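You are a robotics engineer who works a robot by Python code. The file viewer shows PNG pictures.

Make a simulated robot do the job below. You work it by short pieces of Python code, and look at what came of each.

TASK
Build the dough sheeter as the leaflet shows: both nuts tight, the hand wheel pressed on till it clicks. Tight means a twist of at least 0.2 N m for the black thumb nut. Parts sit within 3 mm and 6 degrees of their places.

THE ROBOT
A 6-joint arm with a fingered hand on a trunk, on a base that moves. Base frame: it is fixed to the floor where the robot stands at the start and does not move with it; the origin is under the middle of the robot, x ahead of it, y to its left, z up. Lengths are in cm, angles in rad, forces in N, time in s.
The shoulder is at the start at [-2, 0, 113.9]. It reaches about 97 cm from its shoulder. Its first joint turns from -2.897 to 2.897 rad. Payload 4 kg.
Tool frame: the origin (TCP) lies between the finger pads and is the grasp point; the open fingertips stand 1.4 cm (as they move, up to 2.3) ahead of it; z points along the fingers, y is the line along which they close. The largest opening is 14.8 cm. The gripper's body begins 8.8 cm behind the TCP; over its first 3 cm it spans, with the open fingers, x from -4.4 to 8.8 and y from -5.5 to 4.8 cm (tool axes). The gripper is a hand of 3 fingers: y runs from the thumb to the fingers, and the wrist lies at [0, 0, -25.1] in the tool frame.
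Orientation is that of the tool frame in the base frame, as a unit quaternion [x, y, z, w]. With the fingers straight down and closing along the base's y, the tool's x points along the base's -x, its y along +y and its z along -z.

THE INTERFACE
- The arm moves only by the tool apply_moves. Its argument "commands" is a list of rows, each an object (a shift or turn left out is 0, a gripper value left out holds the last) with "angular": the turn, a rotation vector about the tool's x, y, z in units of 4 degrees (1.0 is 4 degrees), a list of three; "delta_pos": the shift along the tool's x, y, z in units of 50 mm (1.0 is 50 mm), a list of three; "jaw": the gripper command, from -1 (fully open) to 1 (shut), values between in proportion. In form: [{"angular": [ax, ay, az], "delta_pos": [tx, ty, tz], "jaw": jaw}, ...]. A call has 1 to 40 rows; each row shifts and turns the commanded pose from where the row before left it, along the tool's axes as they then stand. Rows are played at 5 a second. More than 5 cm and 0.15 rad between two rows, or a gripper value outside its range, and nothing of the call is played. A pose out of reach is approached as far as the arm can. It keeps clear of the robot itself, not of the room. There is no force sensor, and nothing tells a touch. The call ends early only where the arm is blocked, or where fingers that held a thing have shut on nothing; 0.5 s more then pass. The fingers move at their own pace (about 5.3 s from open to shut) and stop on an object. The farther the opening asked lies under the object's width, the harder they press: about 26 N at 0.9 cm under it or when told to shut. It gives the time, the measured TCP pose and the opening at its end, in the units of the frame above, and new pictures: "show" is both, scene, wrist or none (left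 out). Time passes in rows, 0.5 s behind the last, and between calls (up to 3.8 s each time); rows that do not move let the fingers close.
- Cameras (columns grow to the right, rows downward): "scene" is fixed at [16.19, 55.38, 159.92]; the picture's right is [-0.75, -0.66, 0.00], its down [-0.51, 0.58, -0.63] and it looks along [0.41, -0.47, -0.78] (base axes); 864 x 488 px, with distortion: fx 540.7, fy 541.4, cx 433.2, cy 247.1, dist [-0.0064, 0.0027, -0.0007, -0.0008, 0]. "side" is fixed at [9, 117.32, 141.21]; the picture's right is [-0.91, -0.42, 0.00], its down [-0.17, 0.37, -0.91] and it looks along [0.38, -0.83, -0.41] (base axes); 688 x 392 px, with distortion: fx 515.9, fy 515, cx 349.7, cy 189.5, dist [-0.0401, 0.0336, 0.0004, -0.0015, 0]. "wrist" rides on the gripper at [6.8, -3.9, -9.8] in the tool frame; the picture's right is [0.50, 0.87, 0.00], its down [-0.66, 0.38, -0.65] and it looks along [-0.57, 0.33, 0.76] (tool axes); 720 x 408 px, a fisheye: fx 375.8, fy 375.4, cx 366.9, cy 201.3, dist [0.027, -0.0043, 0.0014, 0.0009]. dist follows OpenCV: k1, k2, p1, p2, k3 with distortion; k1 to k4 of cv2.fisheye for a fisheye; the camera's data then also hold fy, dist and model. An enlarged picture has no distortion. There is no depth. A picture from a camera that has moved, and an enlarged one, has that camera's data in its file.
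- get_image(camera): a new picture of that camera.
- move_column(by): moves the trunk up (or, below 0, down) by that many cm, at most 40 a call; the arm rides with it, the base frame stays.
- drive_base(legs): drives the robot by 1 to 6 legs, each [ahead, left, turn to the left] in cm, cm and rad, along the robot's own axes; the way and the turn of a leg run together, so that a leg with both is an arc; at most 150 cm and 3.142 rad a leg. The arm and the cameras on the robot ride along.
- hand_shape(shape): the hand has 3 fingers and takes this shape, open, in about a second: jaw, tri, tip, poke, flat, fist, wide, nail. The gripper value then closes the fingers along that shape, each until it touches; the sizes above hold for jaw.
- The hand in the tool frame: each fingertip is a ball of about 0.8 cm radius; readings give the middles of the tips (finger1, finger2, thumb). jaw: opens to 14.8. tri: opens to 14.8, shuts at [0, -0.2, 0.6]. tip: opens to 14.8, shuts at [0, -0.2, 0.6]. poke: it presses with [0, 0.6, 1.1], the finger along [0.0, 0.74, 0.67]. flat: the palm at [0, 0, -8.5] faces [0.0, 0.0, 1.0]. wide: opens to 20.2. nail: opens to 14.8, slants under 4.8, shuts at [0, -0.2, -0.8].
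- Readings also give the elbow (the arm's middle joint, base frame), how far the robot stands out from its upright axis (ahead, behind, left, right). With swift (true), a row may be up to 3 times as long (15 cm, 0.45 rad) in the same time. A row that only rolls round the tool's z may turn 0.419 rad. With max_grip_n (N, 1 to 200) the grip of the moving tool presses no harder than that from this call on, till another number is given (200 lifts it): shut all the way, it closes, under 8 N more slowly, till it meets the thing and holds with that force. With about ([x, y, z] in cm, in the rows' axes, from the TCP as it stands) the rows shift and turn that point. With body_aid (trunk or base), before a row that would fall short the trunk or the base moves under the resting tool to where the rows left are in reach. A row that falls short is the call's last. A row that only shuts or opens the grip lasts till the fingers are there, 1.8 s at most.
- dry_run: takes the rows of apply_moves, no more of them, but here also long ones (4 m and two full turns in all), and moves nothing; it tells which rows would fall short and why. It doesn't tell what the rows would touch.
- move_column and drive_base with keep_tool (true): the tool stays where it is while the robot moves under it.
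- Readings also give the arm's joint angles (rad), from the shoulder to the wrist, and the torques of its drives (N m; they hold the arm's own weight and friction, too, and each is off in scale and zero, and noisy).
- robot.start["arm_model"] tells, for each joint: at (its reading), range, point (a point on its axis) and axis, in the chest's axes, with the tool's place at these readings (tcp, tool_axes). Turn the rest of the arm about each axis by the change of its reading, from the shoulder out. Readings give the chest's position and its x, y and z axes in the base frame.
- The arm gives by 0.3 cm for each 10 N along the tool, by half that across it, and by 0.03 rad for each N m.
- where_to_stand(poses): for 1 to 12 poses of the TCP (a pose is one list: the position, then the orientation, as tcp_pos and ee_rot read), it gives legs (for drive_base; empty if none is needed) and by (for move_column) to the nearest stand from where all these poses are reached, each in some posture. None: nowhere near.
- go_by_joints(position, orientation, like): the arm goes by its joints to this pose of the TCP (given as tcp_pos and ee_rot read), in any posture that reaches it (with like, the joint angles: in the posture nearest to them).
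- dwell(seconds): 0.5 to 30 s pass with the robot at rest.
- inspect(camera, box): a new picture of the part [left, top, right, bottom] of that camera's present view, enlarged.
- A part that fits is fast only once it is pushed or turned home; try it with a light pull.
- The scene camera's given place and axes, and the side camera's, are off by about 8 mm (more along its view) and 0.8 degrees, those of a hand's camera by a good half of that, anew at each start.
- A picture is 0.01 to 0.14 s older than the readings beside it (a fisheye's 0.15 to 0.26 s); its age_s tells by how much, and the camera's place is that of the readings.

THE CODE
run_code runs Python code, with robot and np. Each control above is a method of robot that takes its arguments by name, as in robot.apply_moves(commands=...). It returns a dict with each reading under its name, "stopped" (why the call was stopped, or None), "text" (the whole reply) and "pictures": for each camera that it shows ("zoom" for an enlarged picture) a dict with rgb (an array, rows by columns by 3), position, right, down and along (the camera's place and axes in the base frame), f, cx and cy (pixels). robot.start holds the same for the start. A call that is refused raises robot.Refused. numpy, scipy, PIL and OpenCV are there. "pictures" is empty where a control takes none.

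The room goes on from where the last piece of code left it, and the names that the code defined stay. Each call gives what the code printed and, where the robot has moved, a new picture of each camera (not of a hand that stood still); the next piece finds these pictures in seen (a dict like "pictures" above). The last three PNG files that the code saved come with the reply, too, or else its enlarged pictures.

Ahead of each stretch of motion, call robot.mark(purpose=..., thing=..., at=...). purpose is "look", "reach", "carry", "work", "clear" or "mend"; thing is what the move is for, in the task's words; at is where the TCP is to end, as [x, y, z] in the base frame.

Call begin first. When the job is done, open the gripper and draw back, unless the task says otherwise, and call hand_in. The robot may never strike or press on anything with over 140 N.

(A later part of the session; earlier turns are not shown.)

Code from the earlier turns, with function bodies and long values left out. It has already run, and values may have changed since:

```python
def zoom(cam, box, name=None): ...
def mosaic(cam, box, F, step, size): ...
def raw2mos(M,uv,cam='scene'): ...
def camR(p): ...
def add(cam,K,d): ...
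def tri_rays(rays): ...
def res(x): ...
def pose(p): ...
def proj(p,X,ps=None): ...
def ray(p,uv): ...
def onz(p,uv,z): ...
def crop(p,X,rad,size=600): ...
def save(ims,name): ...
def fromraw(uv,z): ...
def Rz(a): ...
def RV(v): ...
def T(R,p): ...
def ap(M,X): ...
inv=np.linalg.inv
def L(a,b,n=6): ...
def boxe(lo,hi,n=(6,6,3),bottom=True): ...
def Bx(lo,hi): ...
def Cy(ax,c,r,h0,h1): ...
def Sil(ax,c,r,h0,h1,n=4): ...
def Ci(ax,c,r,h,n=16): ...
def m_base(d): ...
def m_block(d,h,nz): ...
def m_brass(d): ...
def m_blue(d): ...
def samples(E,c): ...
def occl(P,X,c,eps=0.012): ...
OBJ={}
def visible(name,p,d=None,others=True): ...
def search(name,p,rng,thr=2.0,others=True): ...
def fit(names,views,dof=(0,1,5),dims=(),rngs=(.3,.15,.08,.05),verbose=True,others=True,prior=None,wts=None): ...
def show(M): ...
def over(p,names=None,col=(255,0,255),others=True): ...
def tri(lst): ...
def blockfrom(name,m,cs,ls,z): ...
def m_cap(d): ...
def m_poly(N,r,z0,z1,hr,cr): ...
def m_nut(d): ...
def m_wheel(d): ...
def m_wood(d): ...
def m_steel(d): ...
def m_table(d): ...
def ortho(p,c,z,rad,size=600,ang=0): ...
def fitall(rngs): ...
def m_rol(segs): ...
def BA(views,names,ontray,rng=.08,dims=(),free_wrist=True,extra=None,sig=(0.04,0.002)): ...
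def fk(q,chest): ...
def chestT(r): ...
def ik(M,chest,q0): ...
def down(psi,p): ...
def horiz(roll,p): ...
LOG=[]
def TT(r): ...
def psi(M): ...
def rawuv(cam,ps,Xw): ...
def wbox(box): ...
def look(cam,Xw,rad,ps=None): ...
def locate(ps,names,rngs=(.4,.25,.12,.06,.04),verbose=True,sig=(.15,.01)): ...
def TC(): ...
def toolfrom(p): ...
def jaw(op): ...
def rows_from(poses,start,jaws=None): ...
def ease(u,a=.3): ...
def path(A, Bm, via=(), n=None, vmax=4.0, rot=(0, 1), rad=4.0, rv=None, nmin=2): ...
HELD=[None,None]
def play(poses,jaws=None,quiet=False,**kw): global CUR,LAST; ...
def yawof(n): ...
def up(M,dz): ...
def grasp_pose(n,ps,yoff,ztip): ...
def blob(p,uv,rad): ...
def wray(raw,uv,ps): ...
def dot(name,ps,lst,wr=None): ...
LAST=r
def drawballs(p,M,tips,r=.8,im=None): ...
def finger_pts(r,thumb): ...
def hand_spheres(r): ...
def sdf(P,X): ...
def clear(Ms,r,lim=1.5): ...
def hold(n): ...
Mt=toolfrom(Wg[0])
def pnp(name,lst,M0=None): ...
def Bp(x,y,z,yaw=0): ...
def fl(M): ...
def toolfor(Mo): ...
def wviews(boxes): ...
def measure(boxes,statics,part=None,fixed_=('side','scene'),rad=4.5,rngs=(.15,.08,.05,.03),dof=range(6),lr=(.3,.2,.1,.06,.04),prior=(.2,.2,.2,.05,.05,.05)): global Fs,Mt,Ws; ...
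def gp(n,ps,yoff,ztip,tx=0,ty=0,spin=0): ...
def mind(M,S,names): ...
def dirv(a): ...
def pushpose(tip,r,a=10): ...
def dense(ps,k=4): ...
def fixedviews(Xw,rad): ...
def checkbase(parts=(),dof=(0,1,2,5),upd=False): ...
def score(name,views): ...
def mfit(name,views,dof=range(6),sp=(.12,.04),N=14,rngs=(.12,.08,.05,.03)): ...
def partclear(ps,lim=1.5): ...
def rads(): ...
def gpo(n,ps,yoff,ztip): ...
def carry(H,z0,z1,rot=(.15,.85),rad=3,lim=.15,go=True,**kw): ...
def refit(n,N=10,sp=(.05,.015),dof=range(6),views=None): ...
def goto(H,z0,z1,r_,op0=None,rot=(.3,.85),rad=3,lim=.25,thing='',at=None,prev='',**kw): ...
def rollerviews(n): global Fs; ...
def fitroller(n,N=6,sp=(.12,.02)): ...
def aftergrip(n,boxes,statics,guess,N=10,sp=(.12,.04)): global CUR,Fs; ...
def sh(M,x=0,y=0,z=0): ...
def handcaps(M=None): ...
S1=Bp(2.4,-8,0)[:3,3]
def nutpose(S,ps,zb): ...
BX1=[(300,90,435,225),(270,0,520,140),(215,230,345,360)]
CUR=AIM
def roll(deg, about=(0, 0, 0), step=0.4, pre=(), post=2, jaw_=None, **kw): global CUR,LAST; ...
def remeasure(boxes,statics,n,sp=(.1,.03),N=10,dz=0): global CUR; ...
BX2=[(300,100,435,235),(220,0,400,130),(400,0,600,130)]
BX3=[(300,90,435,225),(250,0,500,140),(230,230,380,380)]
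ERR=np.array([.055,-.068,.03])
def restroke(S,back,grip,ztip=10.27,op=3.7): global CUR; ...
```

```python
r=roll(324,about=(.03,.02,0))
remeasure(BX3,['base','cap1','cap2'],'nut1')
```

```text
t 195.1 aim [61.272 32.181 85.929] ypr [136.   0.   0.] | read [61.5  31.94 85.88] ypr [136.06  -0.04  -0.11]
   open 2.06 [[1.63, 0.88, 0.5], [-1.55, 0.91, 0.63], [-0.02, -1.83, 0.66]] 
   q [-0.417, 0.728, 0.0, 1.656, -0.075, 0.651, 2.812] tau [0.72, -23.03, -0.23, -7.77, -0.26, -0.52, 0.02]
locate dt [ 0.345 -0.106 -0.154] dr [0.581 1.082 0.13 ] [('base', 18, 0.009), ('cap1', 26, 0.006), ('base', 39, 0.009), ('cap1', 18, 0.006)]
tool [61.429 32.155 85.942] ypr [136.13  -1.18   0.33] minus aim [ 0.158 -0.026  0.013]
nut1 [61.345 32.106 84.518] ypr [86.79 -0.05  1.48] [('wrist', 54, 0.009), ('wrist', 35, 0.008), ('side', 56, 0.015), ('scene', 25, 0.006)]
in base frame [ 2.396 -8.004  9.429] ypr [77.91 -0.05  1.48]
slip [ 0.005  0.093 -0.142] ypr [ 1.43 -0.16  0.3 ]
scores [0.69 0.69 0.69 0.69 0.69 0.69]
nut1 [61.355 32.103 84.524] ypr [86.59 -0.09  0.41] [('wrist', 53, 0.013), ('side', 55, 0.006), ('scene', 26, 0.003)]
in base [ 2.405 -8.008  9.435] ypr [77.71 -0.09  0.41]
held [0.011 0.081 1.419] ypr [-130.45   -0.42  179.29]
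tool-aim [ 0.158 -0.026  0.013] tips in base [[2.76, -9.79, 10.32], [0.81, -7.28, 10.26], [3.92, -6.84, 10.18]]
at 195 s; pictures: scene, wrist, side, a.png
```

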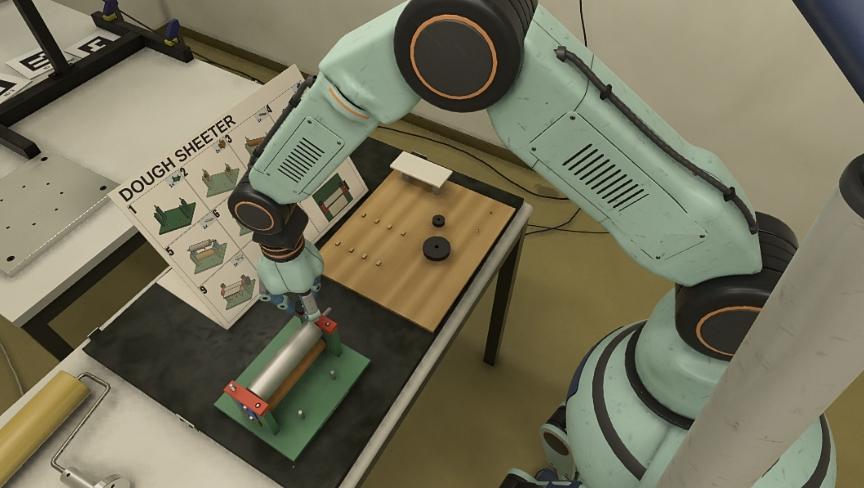

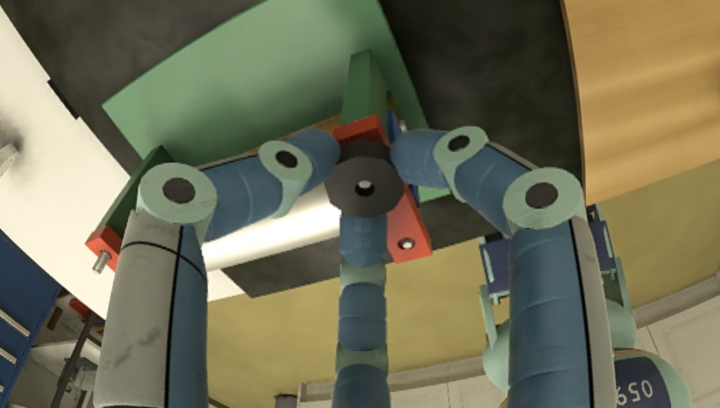

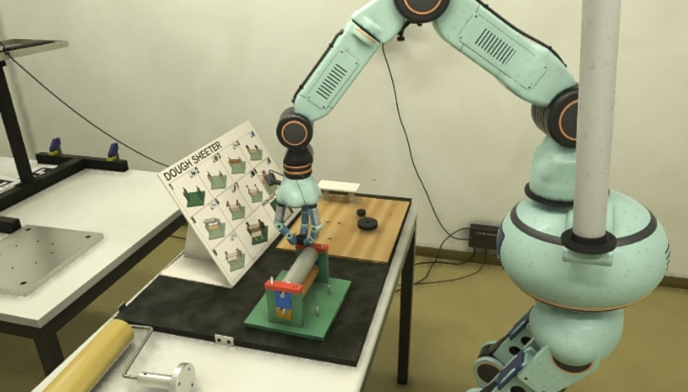

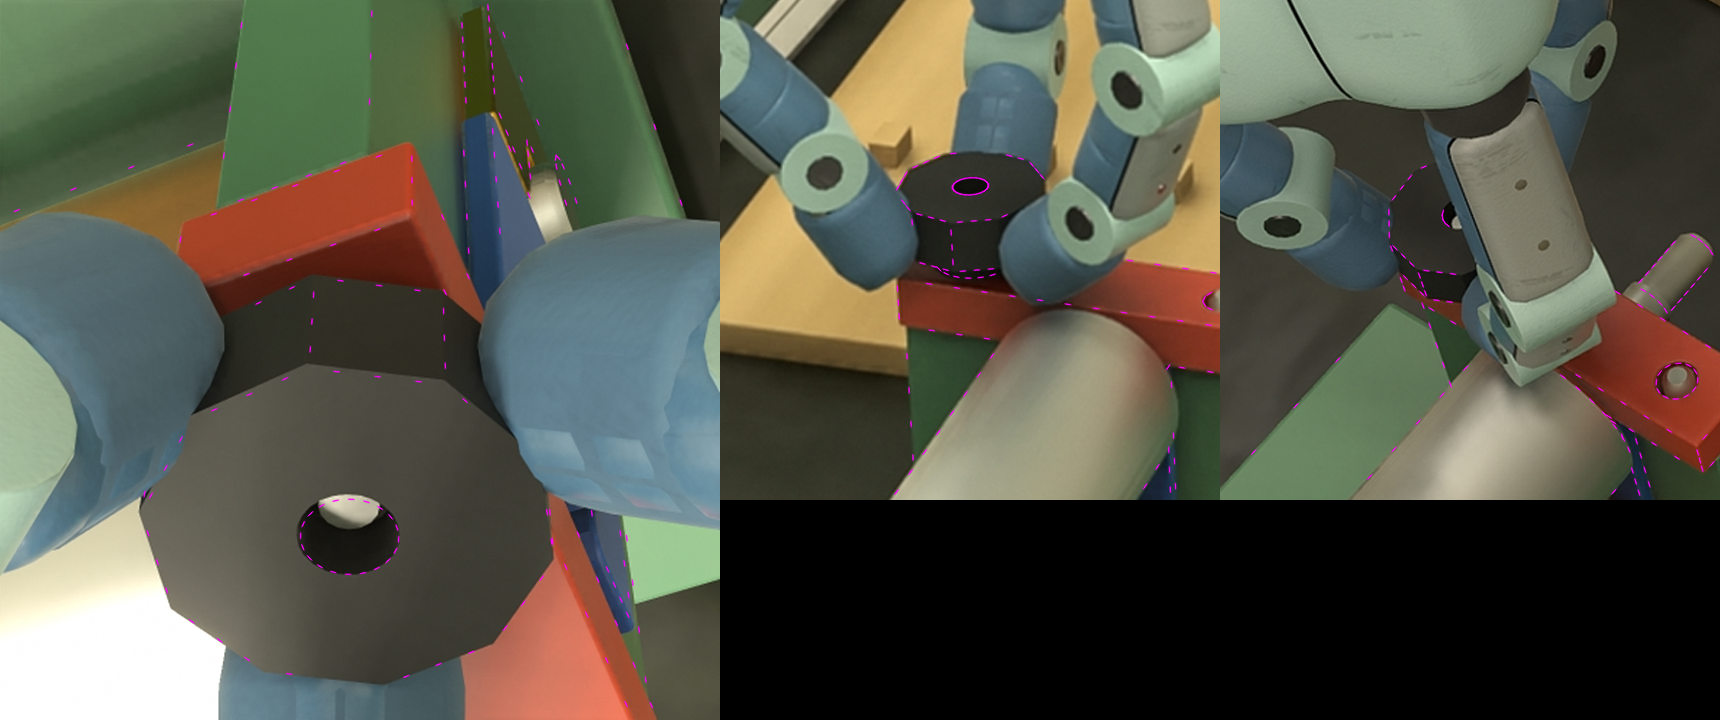

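```python
restroke(S1,324,12,ztip=10.28)
r=roll(204,about=(.02,.01,0))
remeasure([(300,90,435,225),(200,0,400,140),(400,0,620,140)],['base','cap1','steel'],'nut1') if False else None
```

```text
t 199.8 aim [61.294 32.178 85.939] ypr [100.   0.   0.] | read [61.43 31.89 85.9 ] ypr [100.3   -0.18   0.15]
   open 3.66 [[2.41, 1.34, 0.56], [-2.35, 1.27, 0.71], [0.02, -2.69, 0.63]] 
   q [-0.417, 0.728, 0.0, 1.653, -0.075, 0.656, -2.848] tau [-0.63, -20.87, -0.11, -6.71, 0.07, -0.07, 0.05]
t 201.7 aim [61.294 32.178 85.939] ypr [100.   0.   0.] | read [61.45 31.89 85.86] ypr [100.23  -0.18   0.15]
   open 2.01 [[1.52, 0.87, 0.58], [-1.52, 0.9, 0.57], [0.11, -1.8, 0.61]] 
   q [-0.415, 0.728, 0.0, 1.653, -0.073, 0.656, -2.847] tau [1.0, -21.91, 0.13, -7.72, -0.22, -0.07, 0.06]
t 204.2 aim [61.273 32.14  85.939] ypr [-104.    0.    0.] | read [61.52 31.96 85.91] ypr [-104.29   -0.07    0.09]
   open 1.93 [[1.65, 0.98, 0.54], [-1.52, 0.9, 0.57], [0.11, -1.8, 0.61]] 
   q [-0.417, 0.728, 0.0, 1.656, -0.077, 0.651, 0.724] tau [-0.19, -23.42, 0.24, -6.25, 0.01, 0.57, 0.03]
at 204 s; pictures: scene, wrist, side
```

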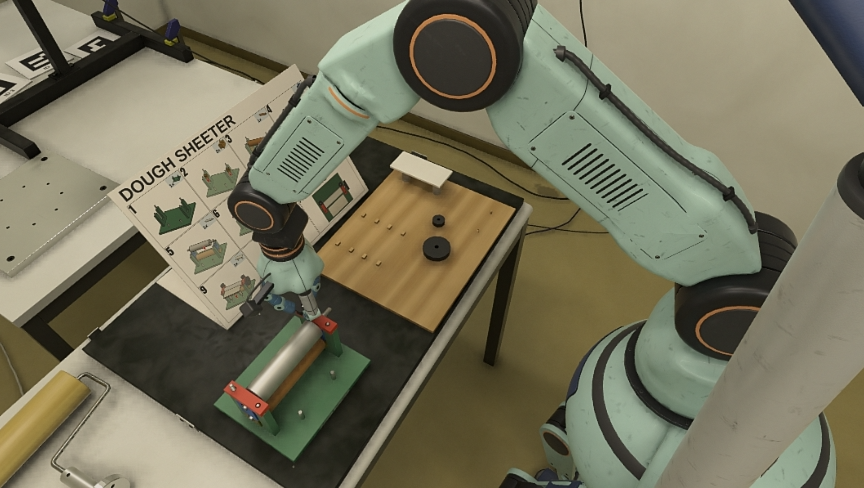

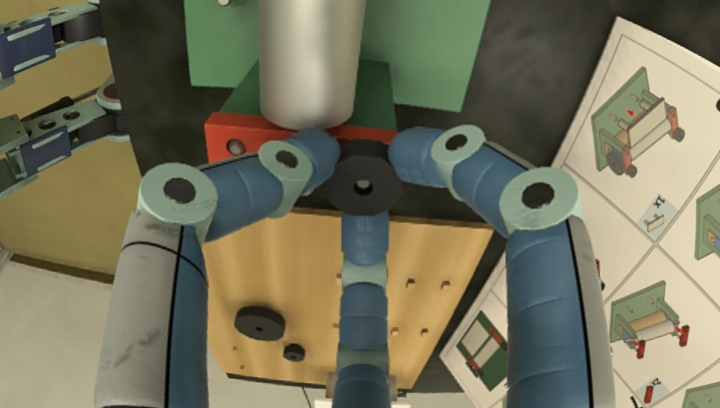

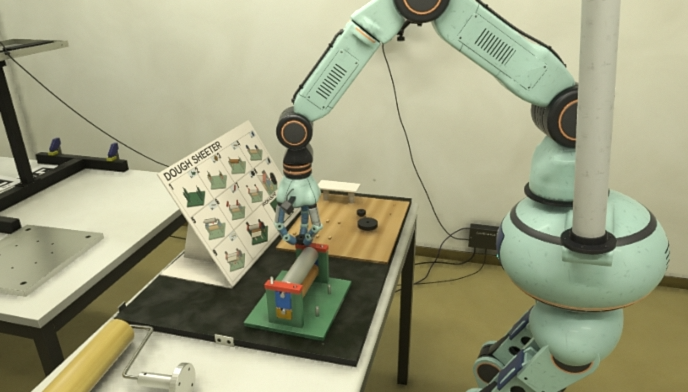

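```python
r=roll(120,about=(.02,.01,0))
OBJ['nut1'][1]=Bp(2.4,-8,9.36,77.7+36)
remeasure(BX3,['base','cap1','cap2'],'nut1')
```

```text
t 206.6 aim [61.28  32.178 85.939] ypr [136.   0.   0.] | read [61.47 31.93 85.92] ypr [136.21  -0.15  -0.06]
   open 1.89 [[1.52, 0.87, 0.6], [-1.65, 0.8, 0.56], [0.11, -1.8, 0.61]] 
   q [-0.415, 0.726, 0.0, 1.656, -0.072, 0.651, 2.806] tau [-1.74, -25.45, 0.07, -9.55, 0.28, -0.76, 0.03]
locate dt [ 0.139 -0.182 -0.279] dr [0.584 0.597 0.222] [('base', 17, 0.007), ('cap1', 24, 0.007), ('base', 36, 0.005), ('cap1', 16, 0.005)]
tool [61.31  32.066 85.762] ypr [136.22  -0.84  -0.01] minus aim [ 0.03  -0.113 -0.177]
nut1 [61.381 32.092 84.418] ypr [122.06   0.11   0.43] [('wrist', 52, 0.009), ('wrist', 39, 0.008), ('side', 59, 0.021), ('scene', 28, 0.006)]
in base frame [ 2.429 -8.024  9.329] ypr [113.19   0.11   0.43]
scores [0.63 0.63 0.63 0.63 0.63 0.63]
nut1 [61.376 32.084 84.422] ypr [122.28   0.13   0.45] [('wrist', 52, 0.008), ('side', 58, 0.016), ('scene', 28, 0.004)]
in base [ 2.423 -8.03   9.333] ypr [113.4    0.13   0.45]
tool-aim [ 0.03  -0.113 -0.177] tips in base [[2.58, -9.77, 10.05], [0.71, -7.21, 10.14], [3.85, -7.03, 10.06]]
at 207 s; pictures: scene, wrist, side, a.png
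```

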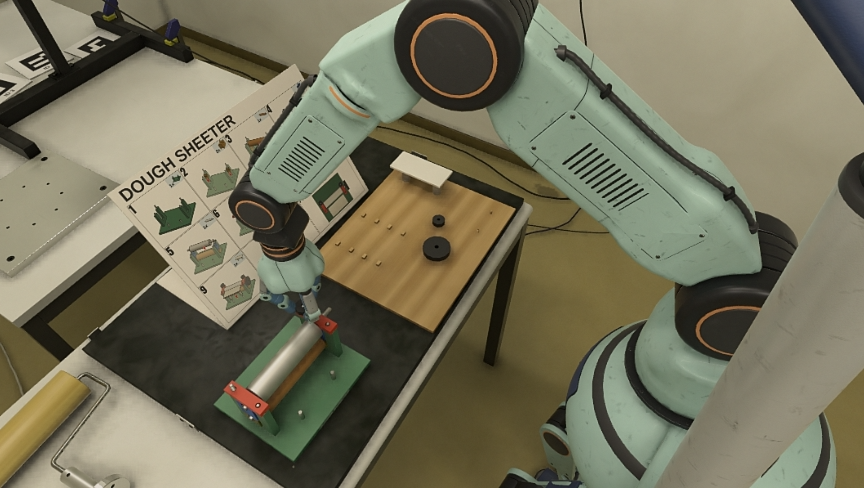

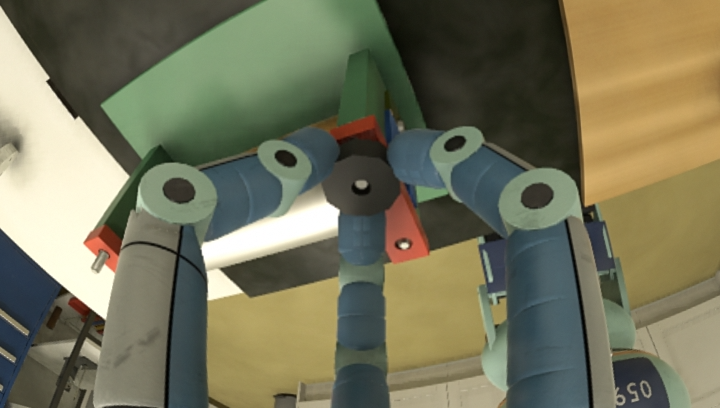

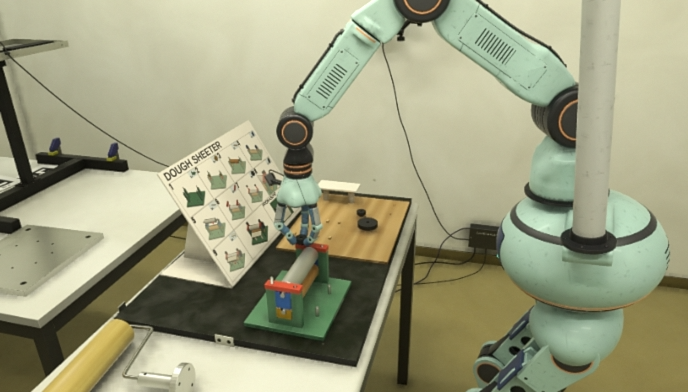

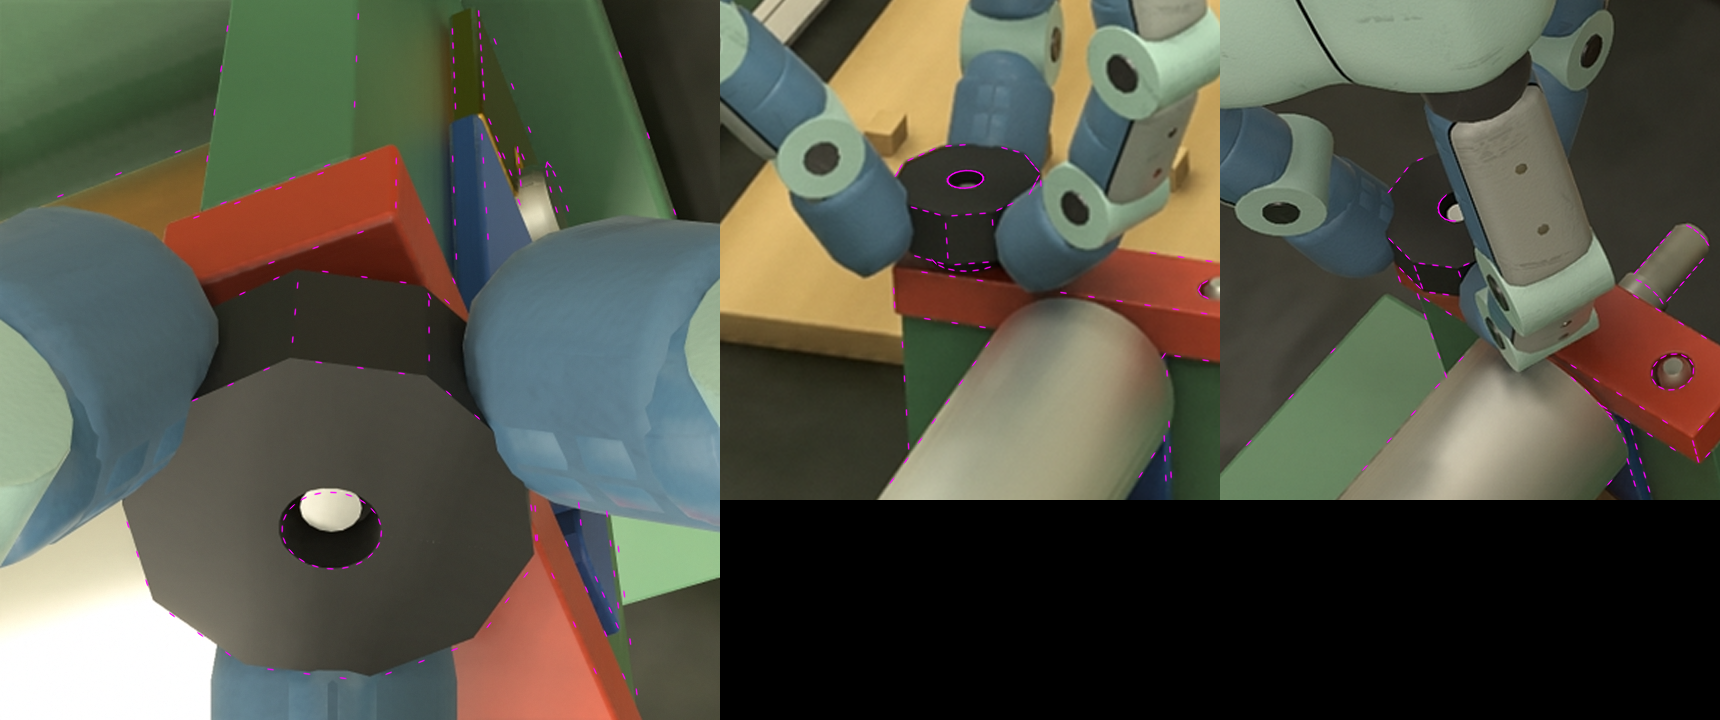

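```python
restroke(S1,252,18,ztip=10.28)
A=up(CUR,-.1);pre=rows_from([A],CUR);CUR=A
r=roll(60,pre=pre)
def tau7(n=6):
    return np.array([robot.get_image(camera='side').get('joint torques',[np.nan]*7) for _ in range(n)])
print(robot.get_image(camera='side')['text'])
```

```text
t 210.3 aim [61.28  32.178 85.939] ypr [28.  0.  0.] | read [61.46 31.85 86.14] ypr [28.35 -0.05 -0.25]
   open 3.73 [[2.33, 1.31, 0.63], [-2.31, 1.32, 0.61], [-0.01, -2.7, 0.6]] 
   q [-0.419, 0.721, 0.0, 1.66, -0.084, 0.651, -1.581] tau [-0.34, -20.98, 0.03, -6.25, 0.1, -0.12, 0.12]
t 211.7 aim [61.28  32.178 85.939] ypr [28.  0.  0.] | read [61.49 32.09 86.12] ypr [28.24 -0.19 -0.17]
   open 2.15 [[1.49, 0.85, 0.58], [-1.65, 0.83, 0.57], [-0.01, -1.86, 0.55]] 
   q [-0.419, 0.723, 0.0, 1.658, -0.084, 0.651, -1.58] tau [-0.79, -20.76, 0.06, -6.1, 0.08, 0.52, 0.02]
t 214.0 aim [61.28  32.178 85.839] ypr [-32.   0.   0.] | read [61.46 31.99 86.17] ypr [-31.69  -0.19   0.17]
   open 2.16 [[1.49, 0.85, 0.58], [-1.51, 0.84, 0.52], [-0.01, -1.86, 0.55]] 
   q [-0.417, 0.724, 0.0, 1.66, -0.077, 0.649, -0.541] tau [-0.2, -19.74, 0.18, -5.02, 0.04, 0.53, 0.02]
taken
at 214 s; pictures: scene, wrist, side
```

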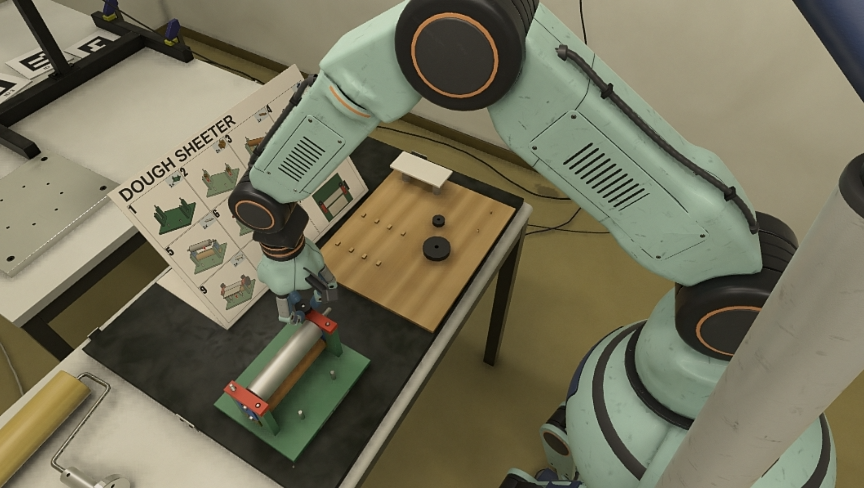

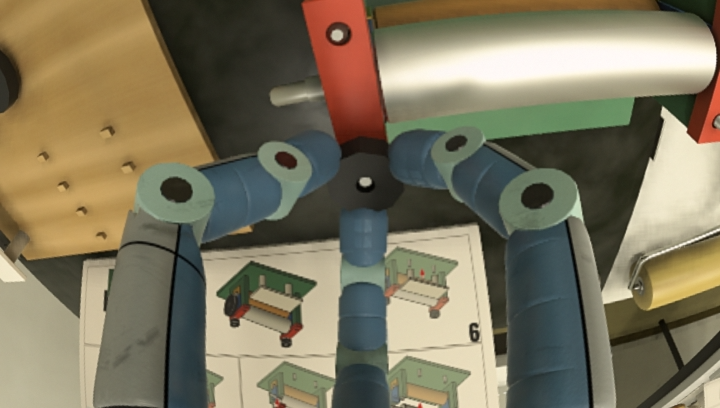

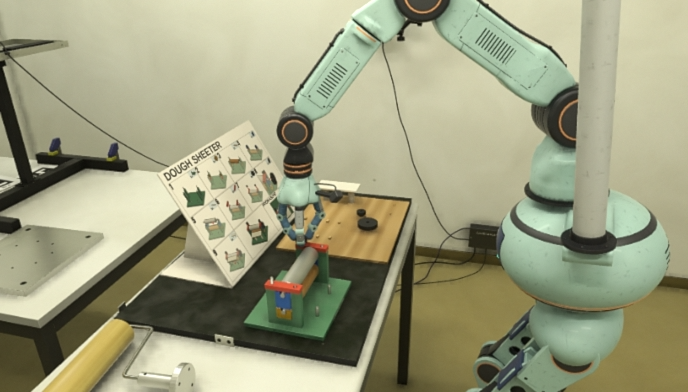

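```python
def nutyaw(n,Sy,z=9.33,show_=False):
    # yaw of the nut in the hand (mod 36), from the wrist camera only
    W=wviews([(305,120,425,240)]);best=None;M0=OBJ[n][1].copy()
    import io,contextlib
    for y in range(0,36,6):
        OBJ[n][1]=Bp(2.4,Sy,z,y)
        with contextlib.redirect_stdout(io.StringIO()): fit(n,W,(0,1,2,5),rngs=(.2,.12,.08,.05,.03),prior=(.3,.3,.3,.05,.05,.3))
        s=score(n,W)
        if best is None or s>best[0]: best=(s,OBJ[n][1].copy())
    OBJ[n][1]=best[1];a=np.degrees(np.arctan2(best[1][1,0],best[1][0,0]));b=np.degrees(np.arctan2(-CUR[1,0],-CUR[0,0]))
    if show_: save([over(W[0],[n])],'a.png')
    return round((a-b)%36,2),round(best[0],2)
print(nutyaw('nut1',-8,show_=True))
```

```text
(np.float64(20.72), np.float64(0.82))
at 214 s; pictures: a.png
```

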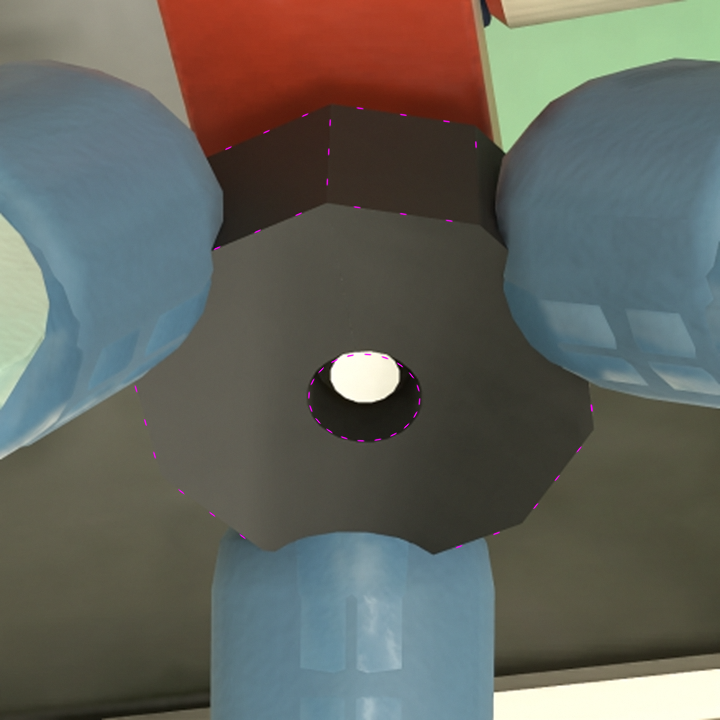

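```python
y0=nutyaw('nut1',-8)[0]
for k in range(5):
    r=roll(20,post=1);y=nutyaw('nut1',-8,show_=True);lag=(y[0]-y0+12)%36-12;print('lag',lag,y)
    if r['joint torques'][6]>.15 or lag>2.5 or r['stopped']: break
```

```text
t 215.3 aim [61.28  32.178 85.839] ypr [-52.   0.   0.] | read [61.47 31.99 86.17] ypr [-51.85   0.05   0.1 ]
   open 2.13 [[1.6, 0.9, 0.52], [-1.51, 0.84, 0.52], [0.0, -1.76, 0.61]] 
   q [-0.417, 0.724, 0.0, 1.658, -0.077, 0.651, -0.19] tau [-0.42, -18.89, -0.03, -5.62, 0.03, -0.01, 0.05]
lag 5.920000000000002 (np.float64(26.66), np.float64(0.88))
at 215 s; pictures: scene, wrist, side, a.png
```

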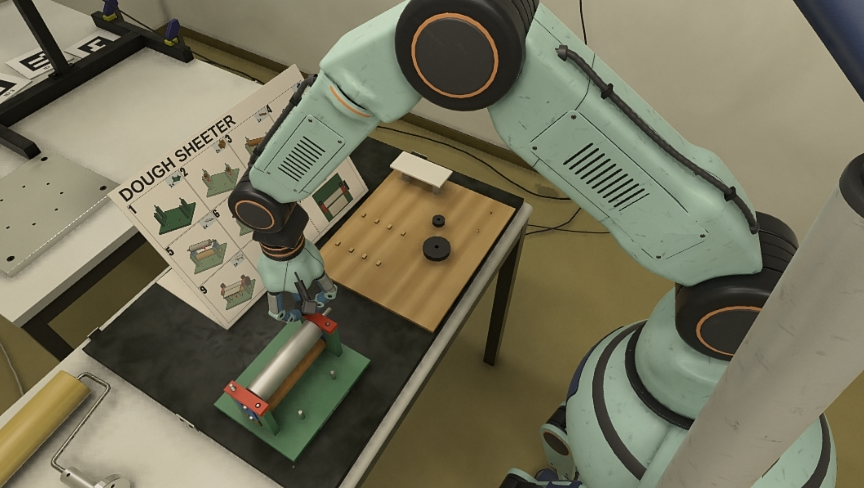

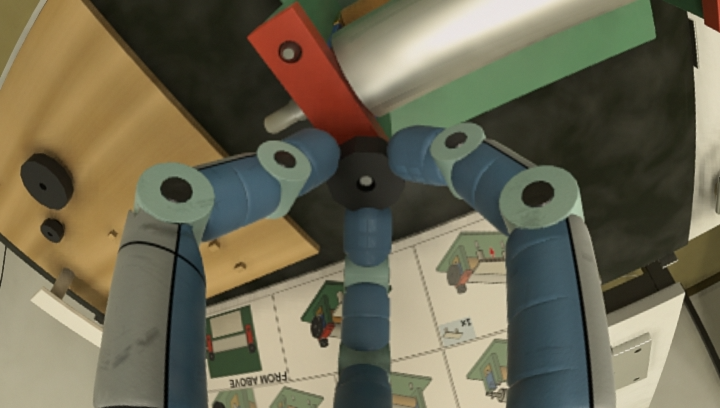

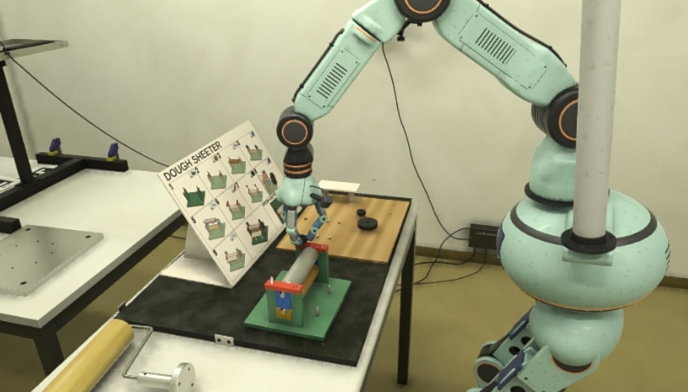

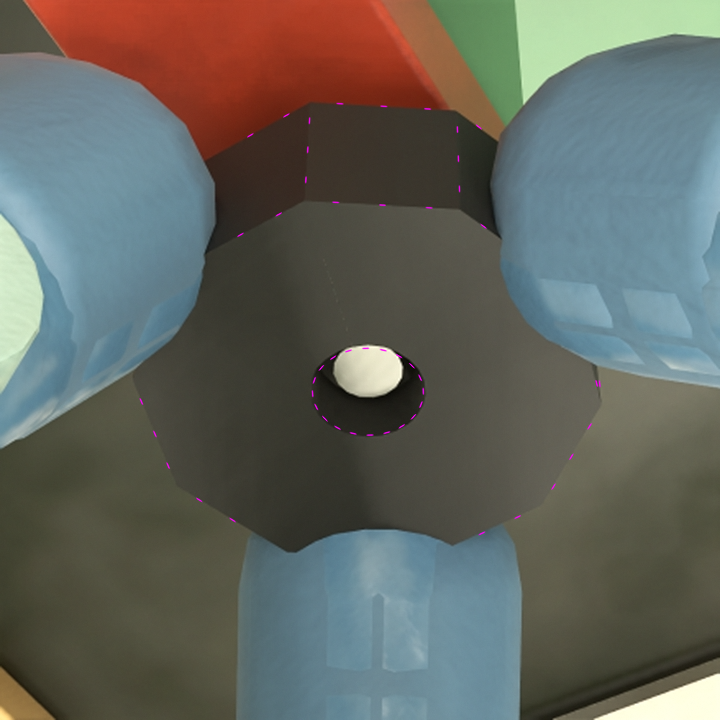

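```python
for k in range(3):
    r=roll(10,post=1);y=nutyaw('nut1',-8,show_=True);lag=(y[0]-y0+4)%36-4;print('lag',lag,y)
    if r['joint torques'][6]>.28 or lag>15 or r['stopped']: break
```

```text
t 216.1 aim [61.28  32.178 85.839] ypr [-62.   0.   0.] | read [61.44 31.99 86.14] ypr [-61.59   0.12   0.2 ]
   open 2.16 [[1.56, 0.95, 0.62], [-1.51, 0.84, 0.52], [0.04, -1.75, 0.43]] 
   q [-0.417, 0.726, 0.0, 1.658, -0.077, 0.649, -0.019] tau [-0.35, -19.46, 0.21, -5.52, 0.15, -0.05, 0.03]
lag 0.8200000000000003 (np.float64(21.56), np.float64(0.8))
t 216.9 aim [61.28  32.178 85.839] ypr [-72.   0.   0.] | read [61.4  31.88 86.01] ypr [-72.18   0.14   0.19]
   open 2.16 [[1.56, 0.95, 0.62], [-1.57, 0.95, 0.45], [0.04, -1.75, 0.43]] 
   q [-0.417, 0.726, 0.0, 1.66, -0.077, 0.648, 0.162] tau [-0.3, -17.86, -0.02, -5.17, 0.12, 0.02, 0.07]
lag 0.740000000000002 (np.float64(21.48), np.float64(0.84))
t 217.6 aim [61.28  32.178 85.839] ypr [-82.   0.   0.] | read [61.39 31.89 86.03] ypr [-81.72  -0.01   0.16]
   open 2.16 [[1.56, 0.95, 0.62], [-1.43, 0.87, 0.56], [0.04, -1.75, 0.43]] 
   q [-0.417, 0.724, 0.0, 1.66, -0.077, 0.646, 0.332] tau [-0.3, -19.39, 0.09, -5.55, 0.08, -0.02, 0.06]
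lag 0.7700000000000031 (np.float64(21.51), np.float64(0.83))
at 218 s; pictures: scene, wrist, side, a.png
```

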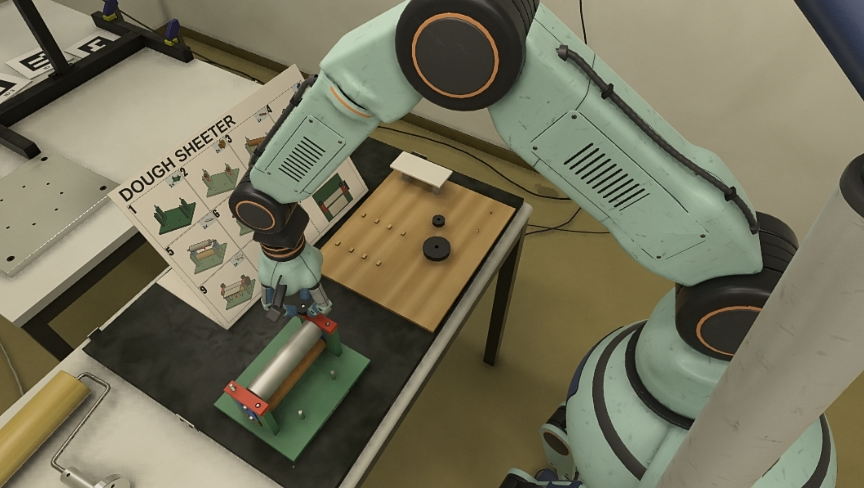

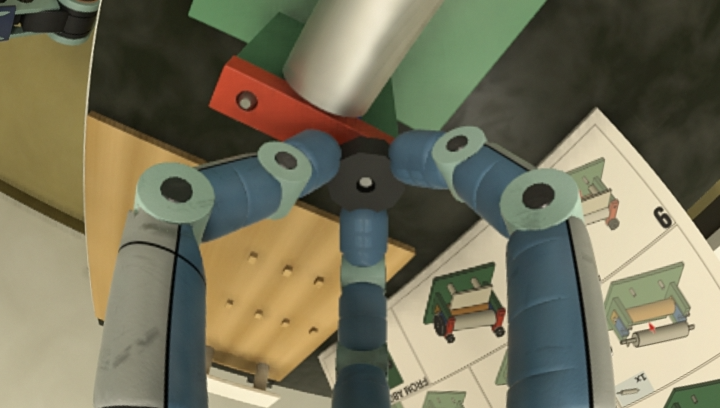

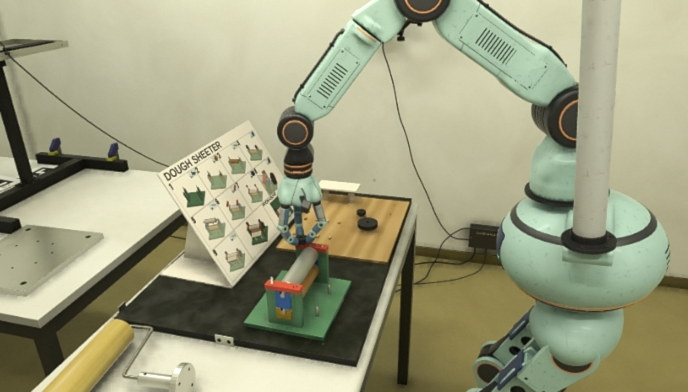

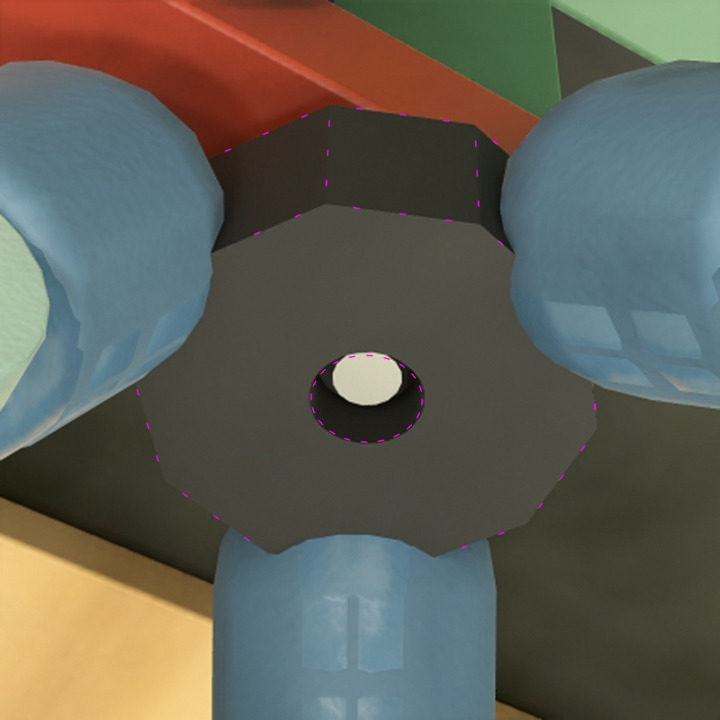

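```python
for k in range(6):
    r=roll(15 if k<2 else 20,post=2);y=nutyaw('nut1',-8,show_=True);lag=(y[0]-y0+4)%36-4;print('lag',lag,y)
    if r['joint torques'][6]>.2 or lag>4 or r['stopped']: break
```

```text
t 218.4 aim [61.28  32.178 85.839] ypr [-97.   0.   0.] | read [61.38 31.9  86.03] ypr [-96.65   0.17   0.15]
   open 2.16 [[1.56, 0.95, 0.62], [-1.55, 0.88, 0.56], [0.04, -1.75, 0.43]] 
   q [-0.417, 0.724, 0.0, 1.662, -0.079, 0.646, 0.593] tau [-0.35, -19.45, -0.11, -5.54, 0.08, -0.1, 0.01]
lag 1.5800000000000018 (np.float64(22.32), np.float64(0.8))
t 219.3 aim [61.28  32.178 85.839] ypr [-112.    0.    0.] | read [61.37 31.93 86.02] ypr [-111.76    0.03    0.16]
   open 2.16 [[1.6, 0.86, 0.58], [-1.48, 0.87, 0.63], [0.04, -1.75, 0.43]] 
   q [-0.419, 0.726, 0.0, 1.658, -0.079, 0.649, 0.857] tau [-0.65, -19.64, -0.11, -6.55, 0.21, -0.67, 0.08]
lag 3.830000000000002 (np.float64(24.57), np.float64(0.79))
t 220.3 aim [61.28  32.178 85.839] ypr [-132.    0.    0.] | read [61.44 31.99 85.93] ypr [-131.69    0.21    0.09]
   open 2.14 [[1.7, 0.61, 0.45], [-1.36, 1.21, 0.42], [0.03, -1.66, 0.54]] 
   q [-0.419, 0.724, 0.0, 1.66, -0.08, 0.648, 1.208] tau [-0.45, -19.56, 0.25, -5.49, 0.11, 0.11, 0.07]
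lag 18.26 (np.float64(3.0), np.float64(0.8))
at 220 s; pictures: scene, wrist, side, a.png
```

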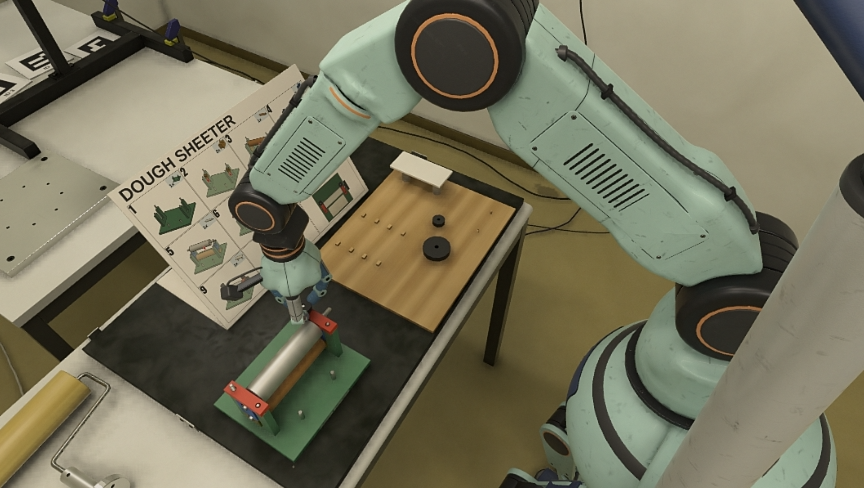

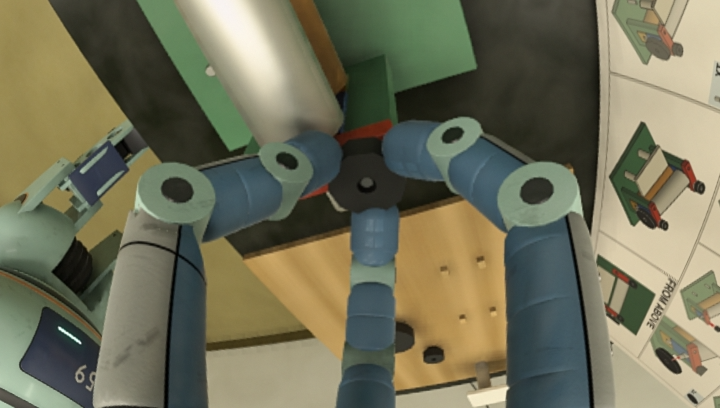

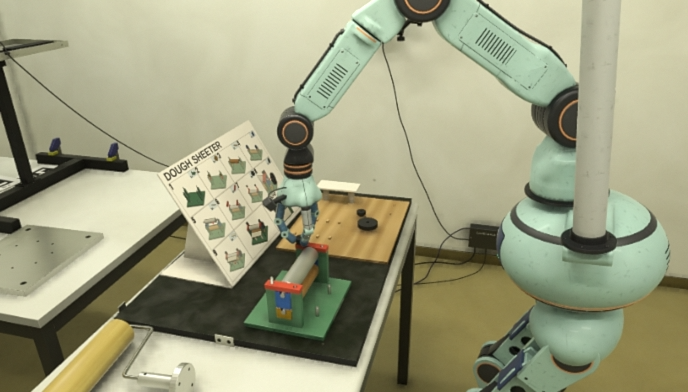

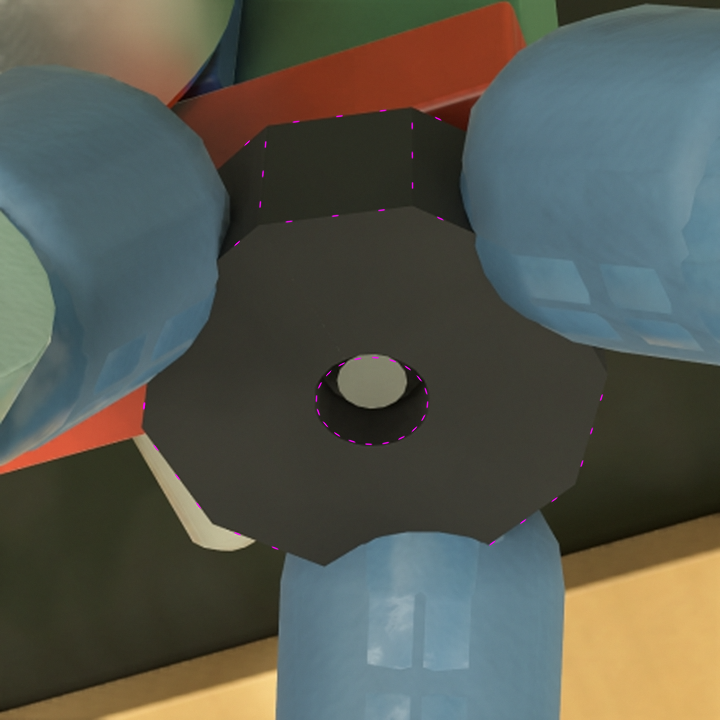

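```python
def taus(n=6):
    global LAST
    v=[]
    for _ in range(n):
        r=robot.dwell(seconds=.5);v.append(r['joint torques'])
    LAST=r;v=np.array(v);print('tau7',v[:,6],'mean',v.mean(0).round(3),r['fingertips'],r['opening']);return v
v=taus(5)
t7=np.array([l[1]['joint torques'][6] for l in LOG if 'joint torques' in l[1]]);print(len(t7),t7.mean(),t7.std())
print(nutyaw('nut1',-8,show_=True))
```

```text
tau7 [0.16 0.12 0.16 0.14 0.15] mean [  0.582 -18.706  -0.028  -4.434  -0.036   0.726   0.146] [[1.44, 0.85, 0.54], [-1.6, 0.87, 0.61], [-0.03, -1.8, 0.46]] 2.2
79 0.037721518987341766 0.03306875718091241
(np.float64(27.62), np.float64(0.77))
at 223 s; pictures: scene, wrist, side, a.png
```

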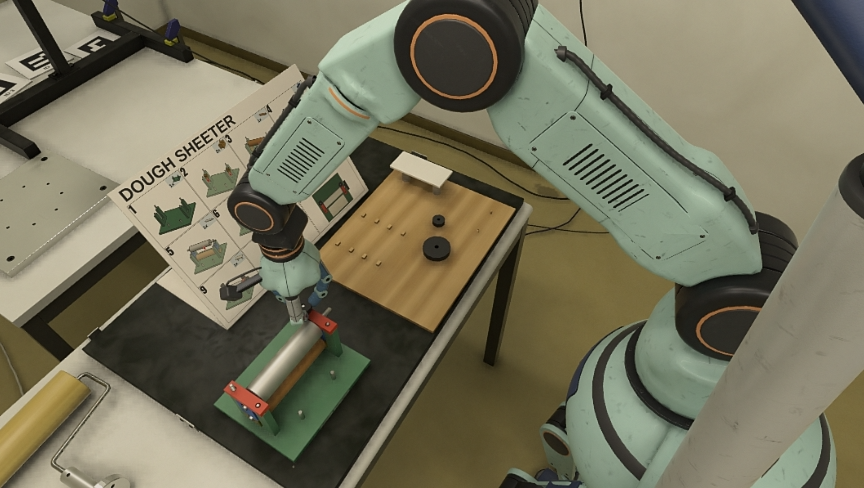

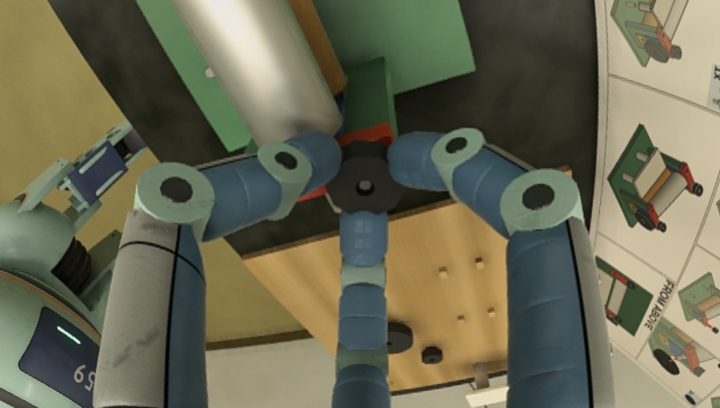

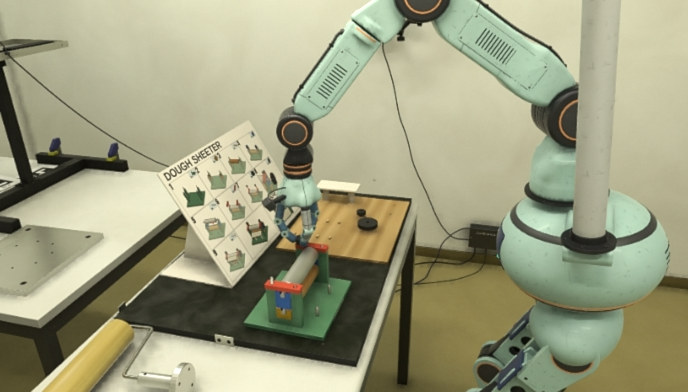

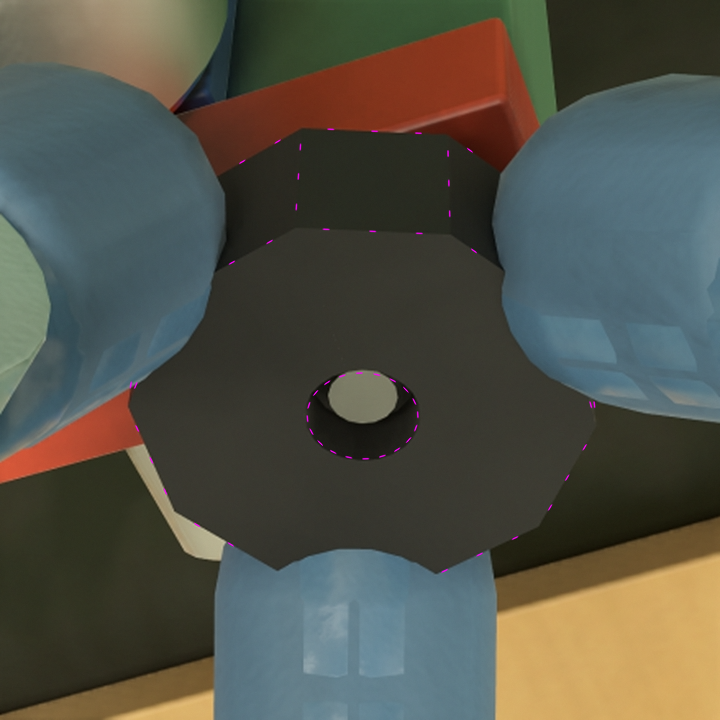

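```python
r=roll(24,step=.06,post=4,jaw_=1,max_grip_n=200)
v=taus(2);print(nutyaw('nut1',-8,show_=True))
```

```text
t 225.8 aim [61.28  32.178 85.839] ypr [-156.    0.    0.] | read [61.59 32.05 85.96] ypr [-155.4     0.34    0.07]
   open 2.24 [[1.5, 0.83, 0.42], [-1.51, 0.95, 0.59], [-0.03, -1.69, 0.52]] 
   q [-0.419, 0.726, 0.0, 1.658, -0.08, 0.646, 1.62] tau [0.82, -18.84, -0.16, -3.43, 0.11, 1.33, 0.28]
tau7 [0.26 0.26] mean [  0.735 -18.825   0.095  -3.45    0.12    1.465   0.26 ] [[1.5, 0.83, 0.42], [-1.54, 0.86, 0.6], [-0.03, -1.69, 0.52]] 2.24
(np.float64(32.95), np.float64(0.84))
at 227 s; pictures: scene, wrist, side, a.png
```

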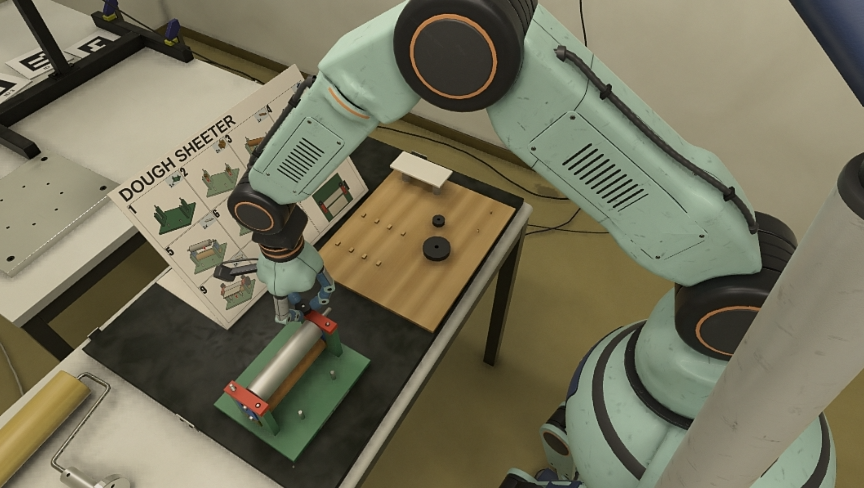

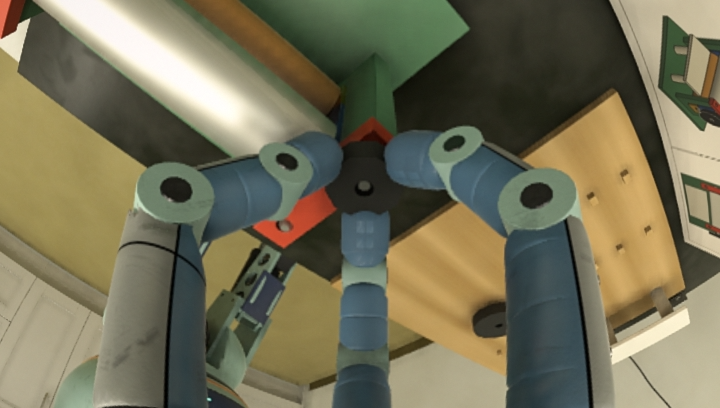

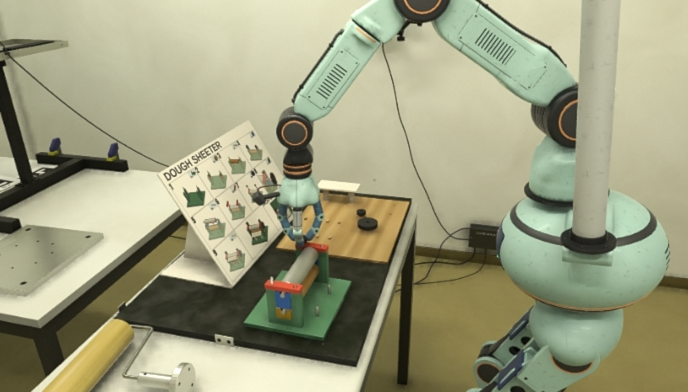

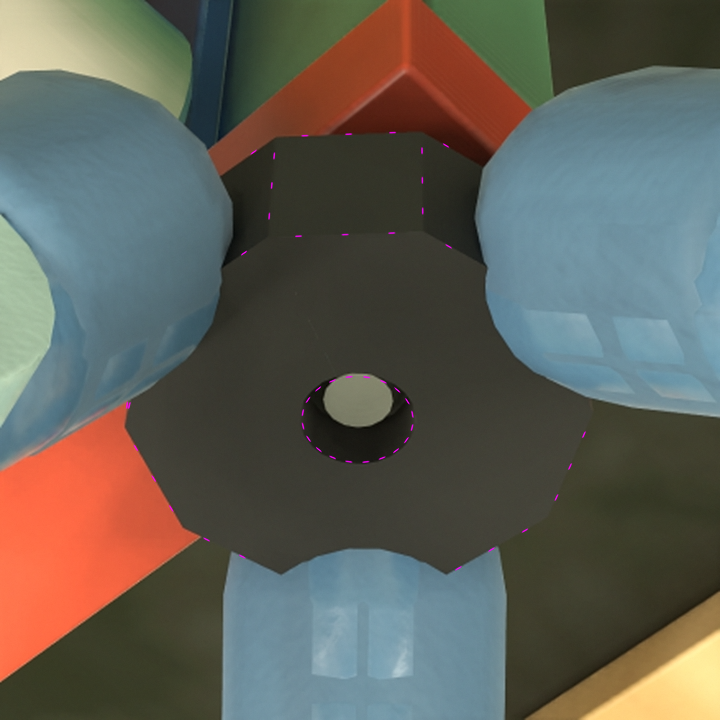

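```python
r=roll(20,step=.06,post=4)
v=taus(2);print(nutyaw('nut1',-8,show_=True))
```

```text
t 229.5 aim [61.28  32.178 85.839] ypr [-176.    0.    0.] | read [61.49 32.01 85.9 ] ypr [-175.07    0.11    0.  ]
   open 2.24 [[1.43, 0.75, 0.48], [-1.45, 0.98, 0.62], [-0.03, -1.69, 0.52]] 
   q [-0.419, 0.728, 0.0, 1.653, -0.08, 0.653, 1.963] tau [-0.36, -18.95, 0.16, -3.51, 0.57, 1.37, 0.44]
tau7 [0.41 0.4 ] mean [ -0.59  -19.135   0.195  -3.45    0.54    1.355   0.405] [[1.43, 0.75, 0.48], [-1.65, 1.0, 0.64], [-0.03, -1.69, 0.52]] 2.24
(np.float64(35.07), np.float64(0.83))
at 230 s; pictures: scene, wrist, side, a.png
```

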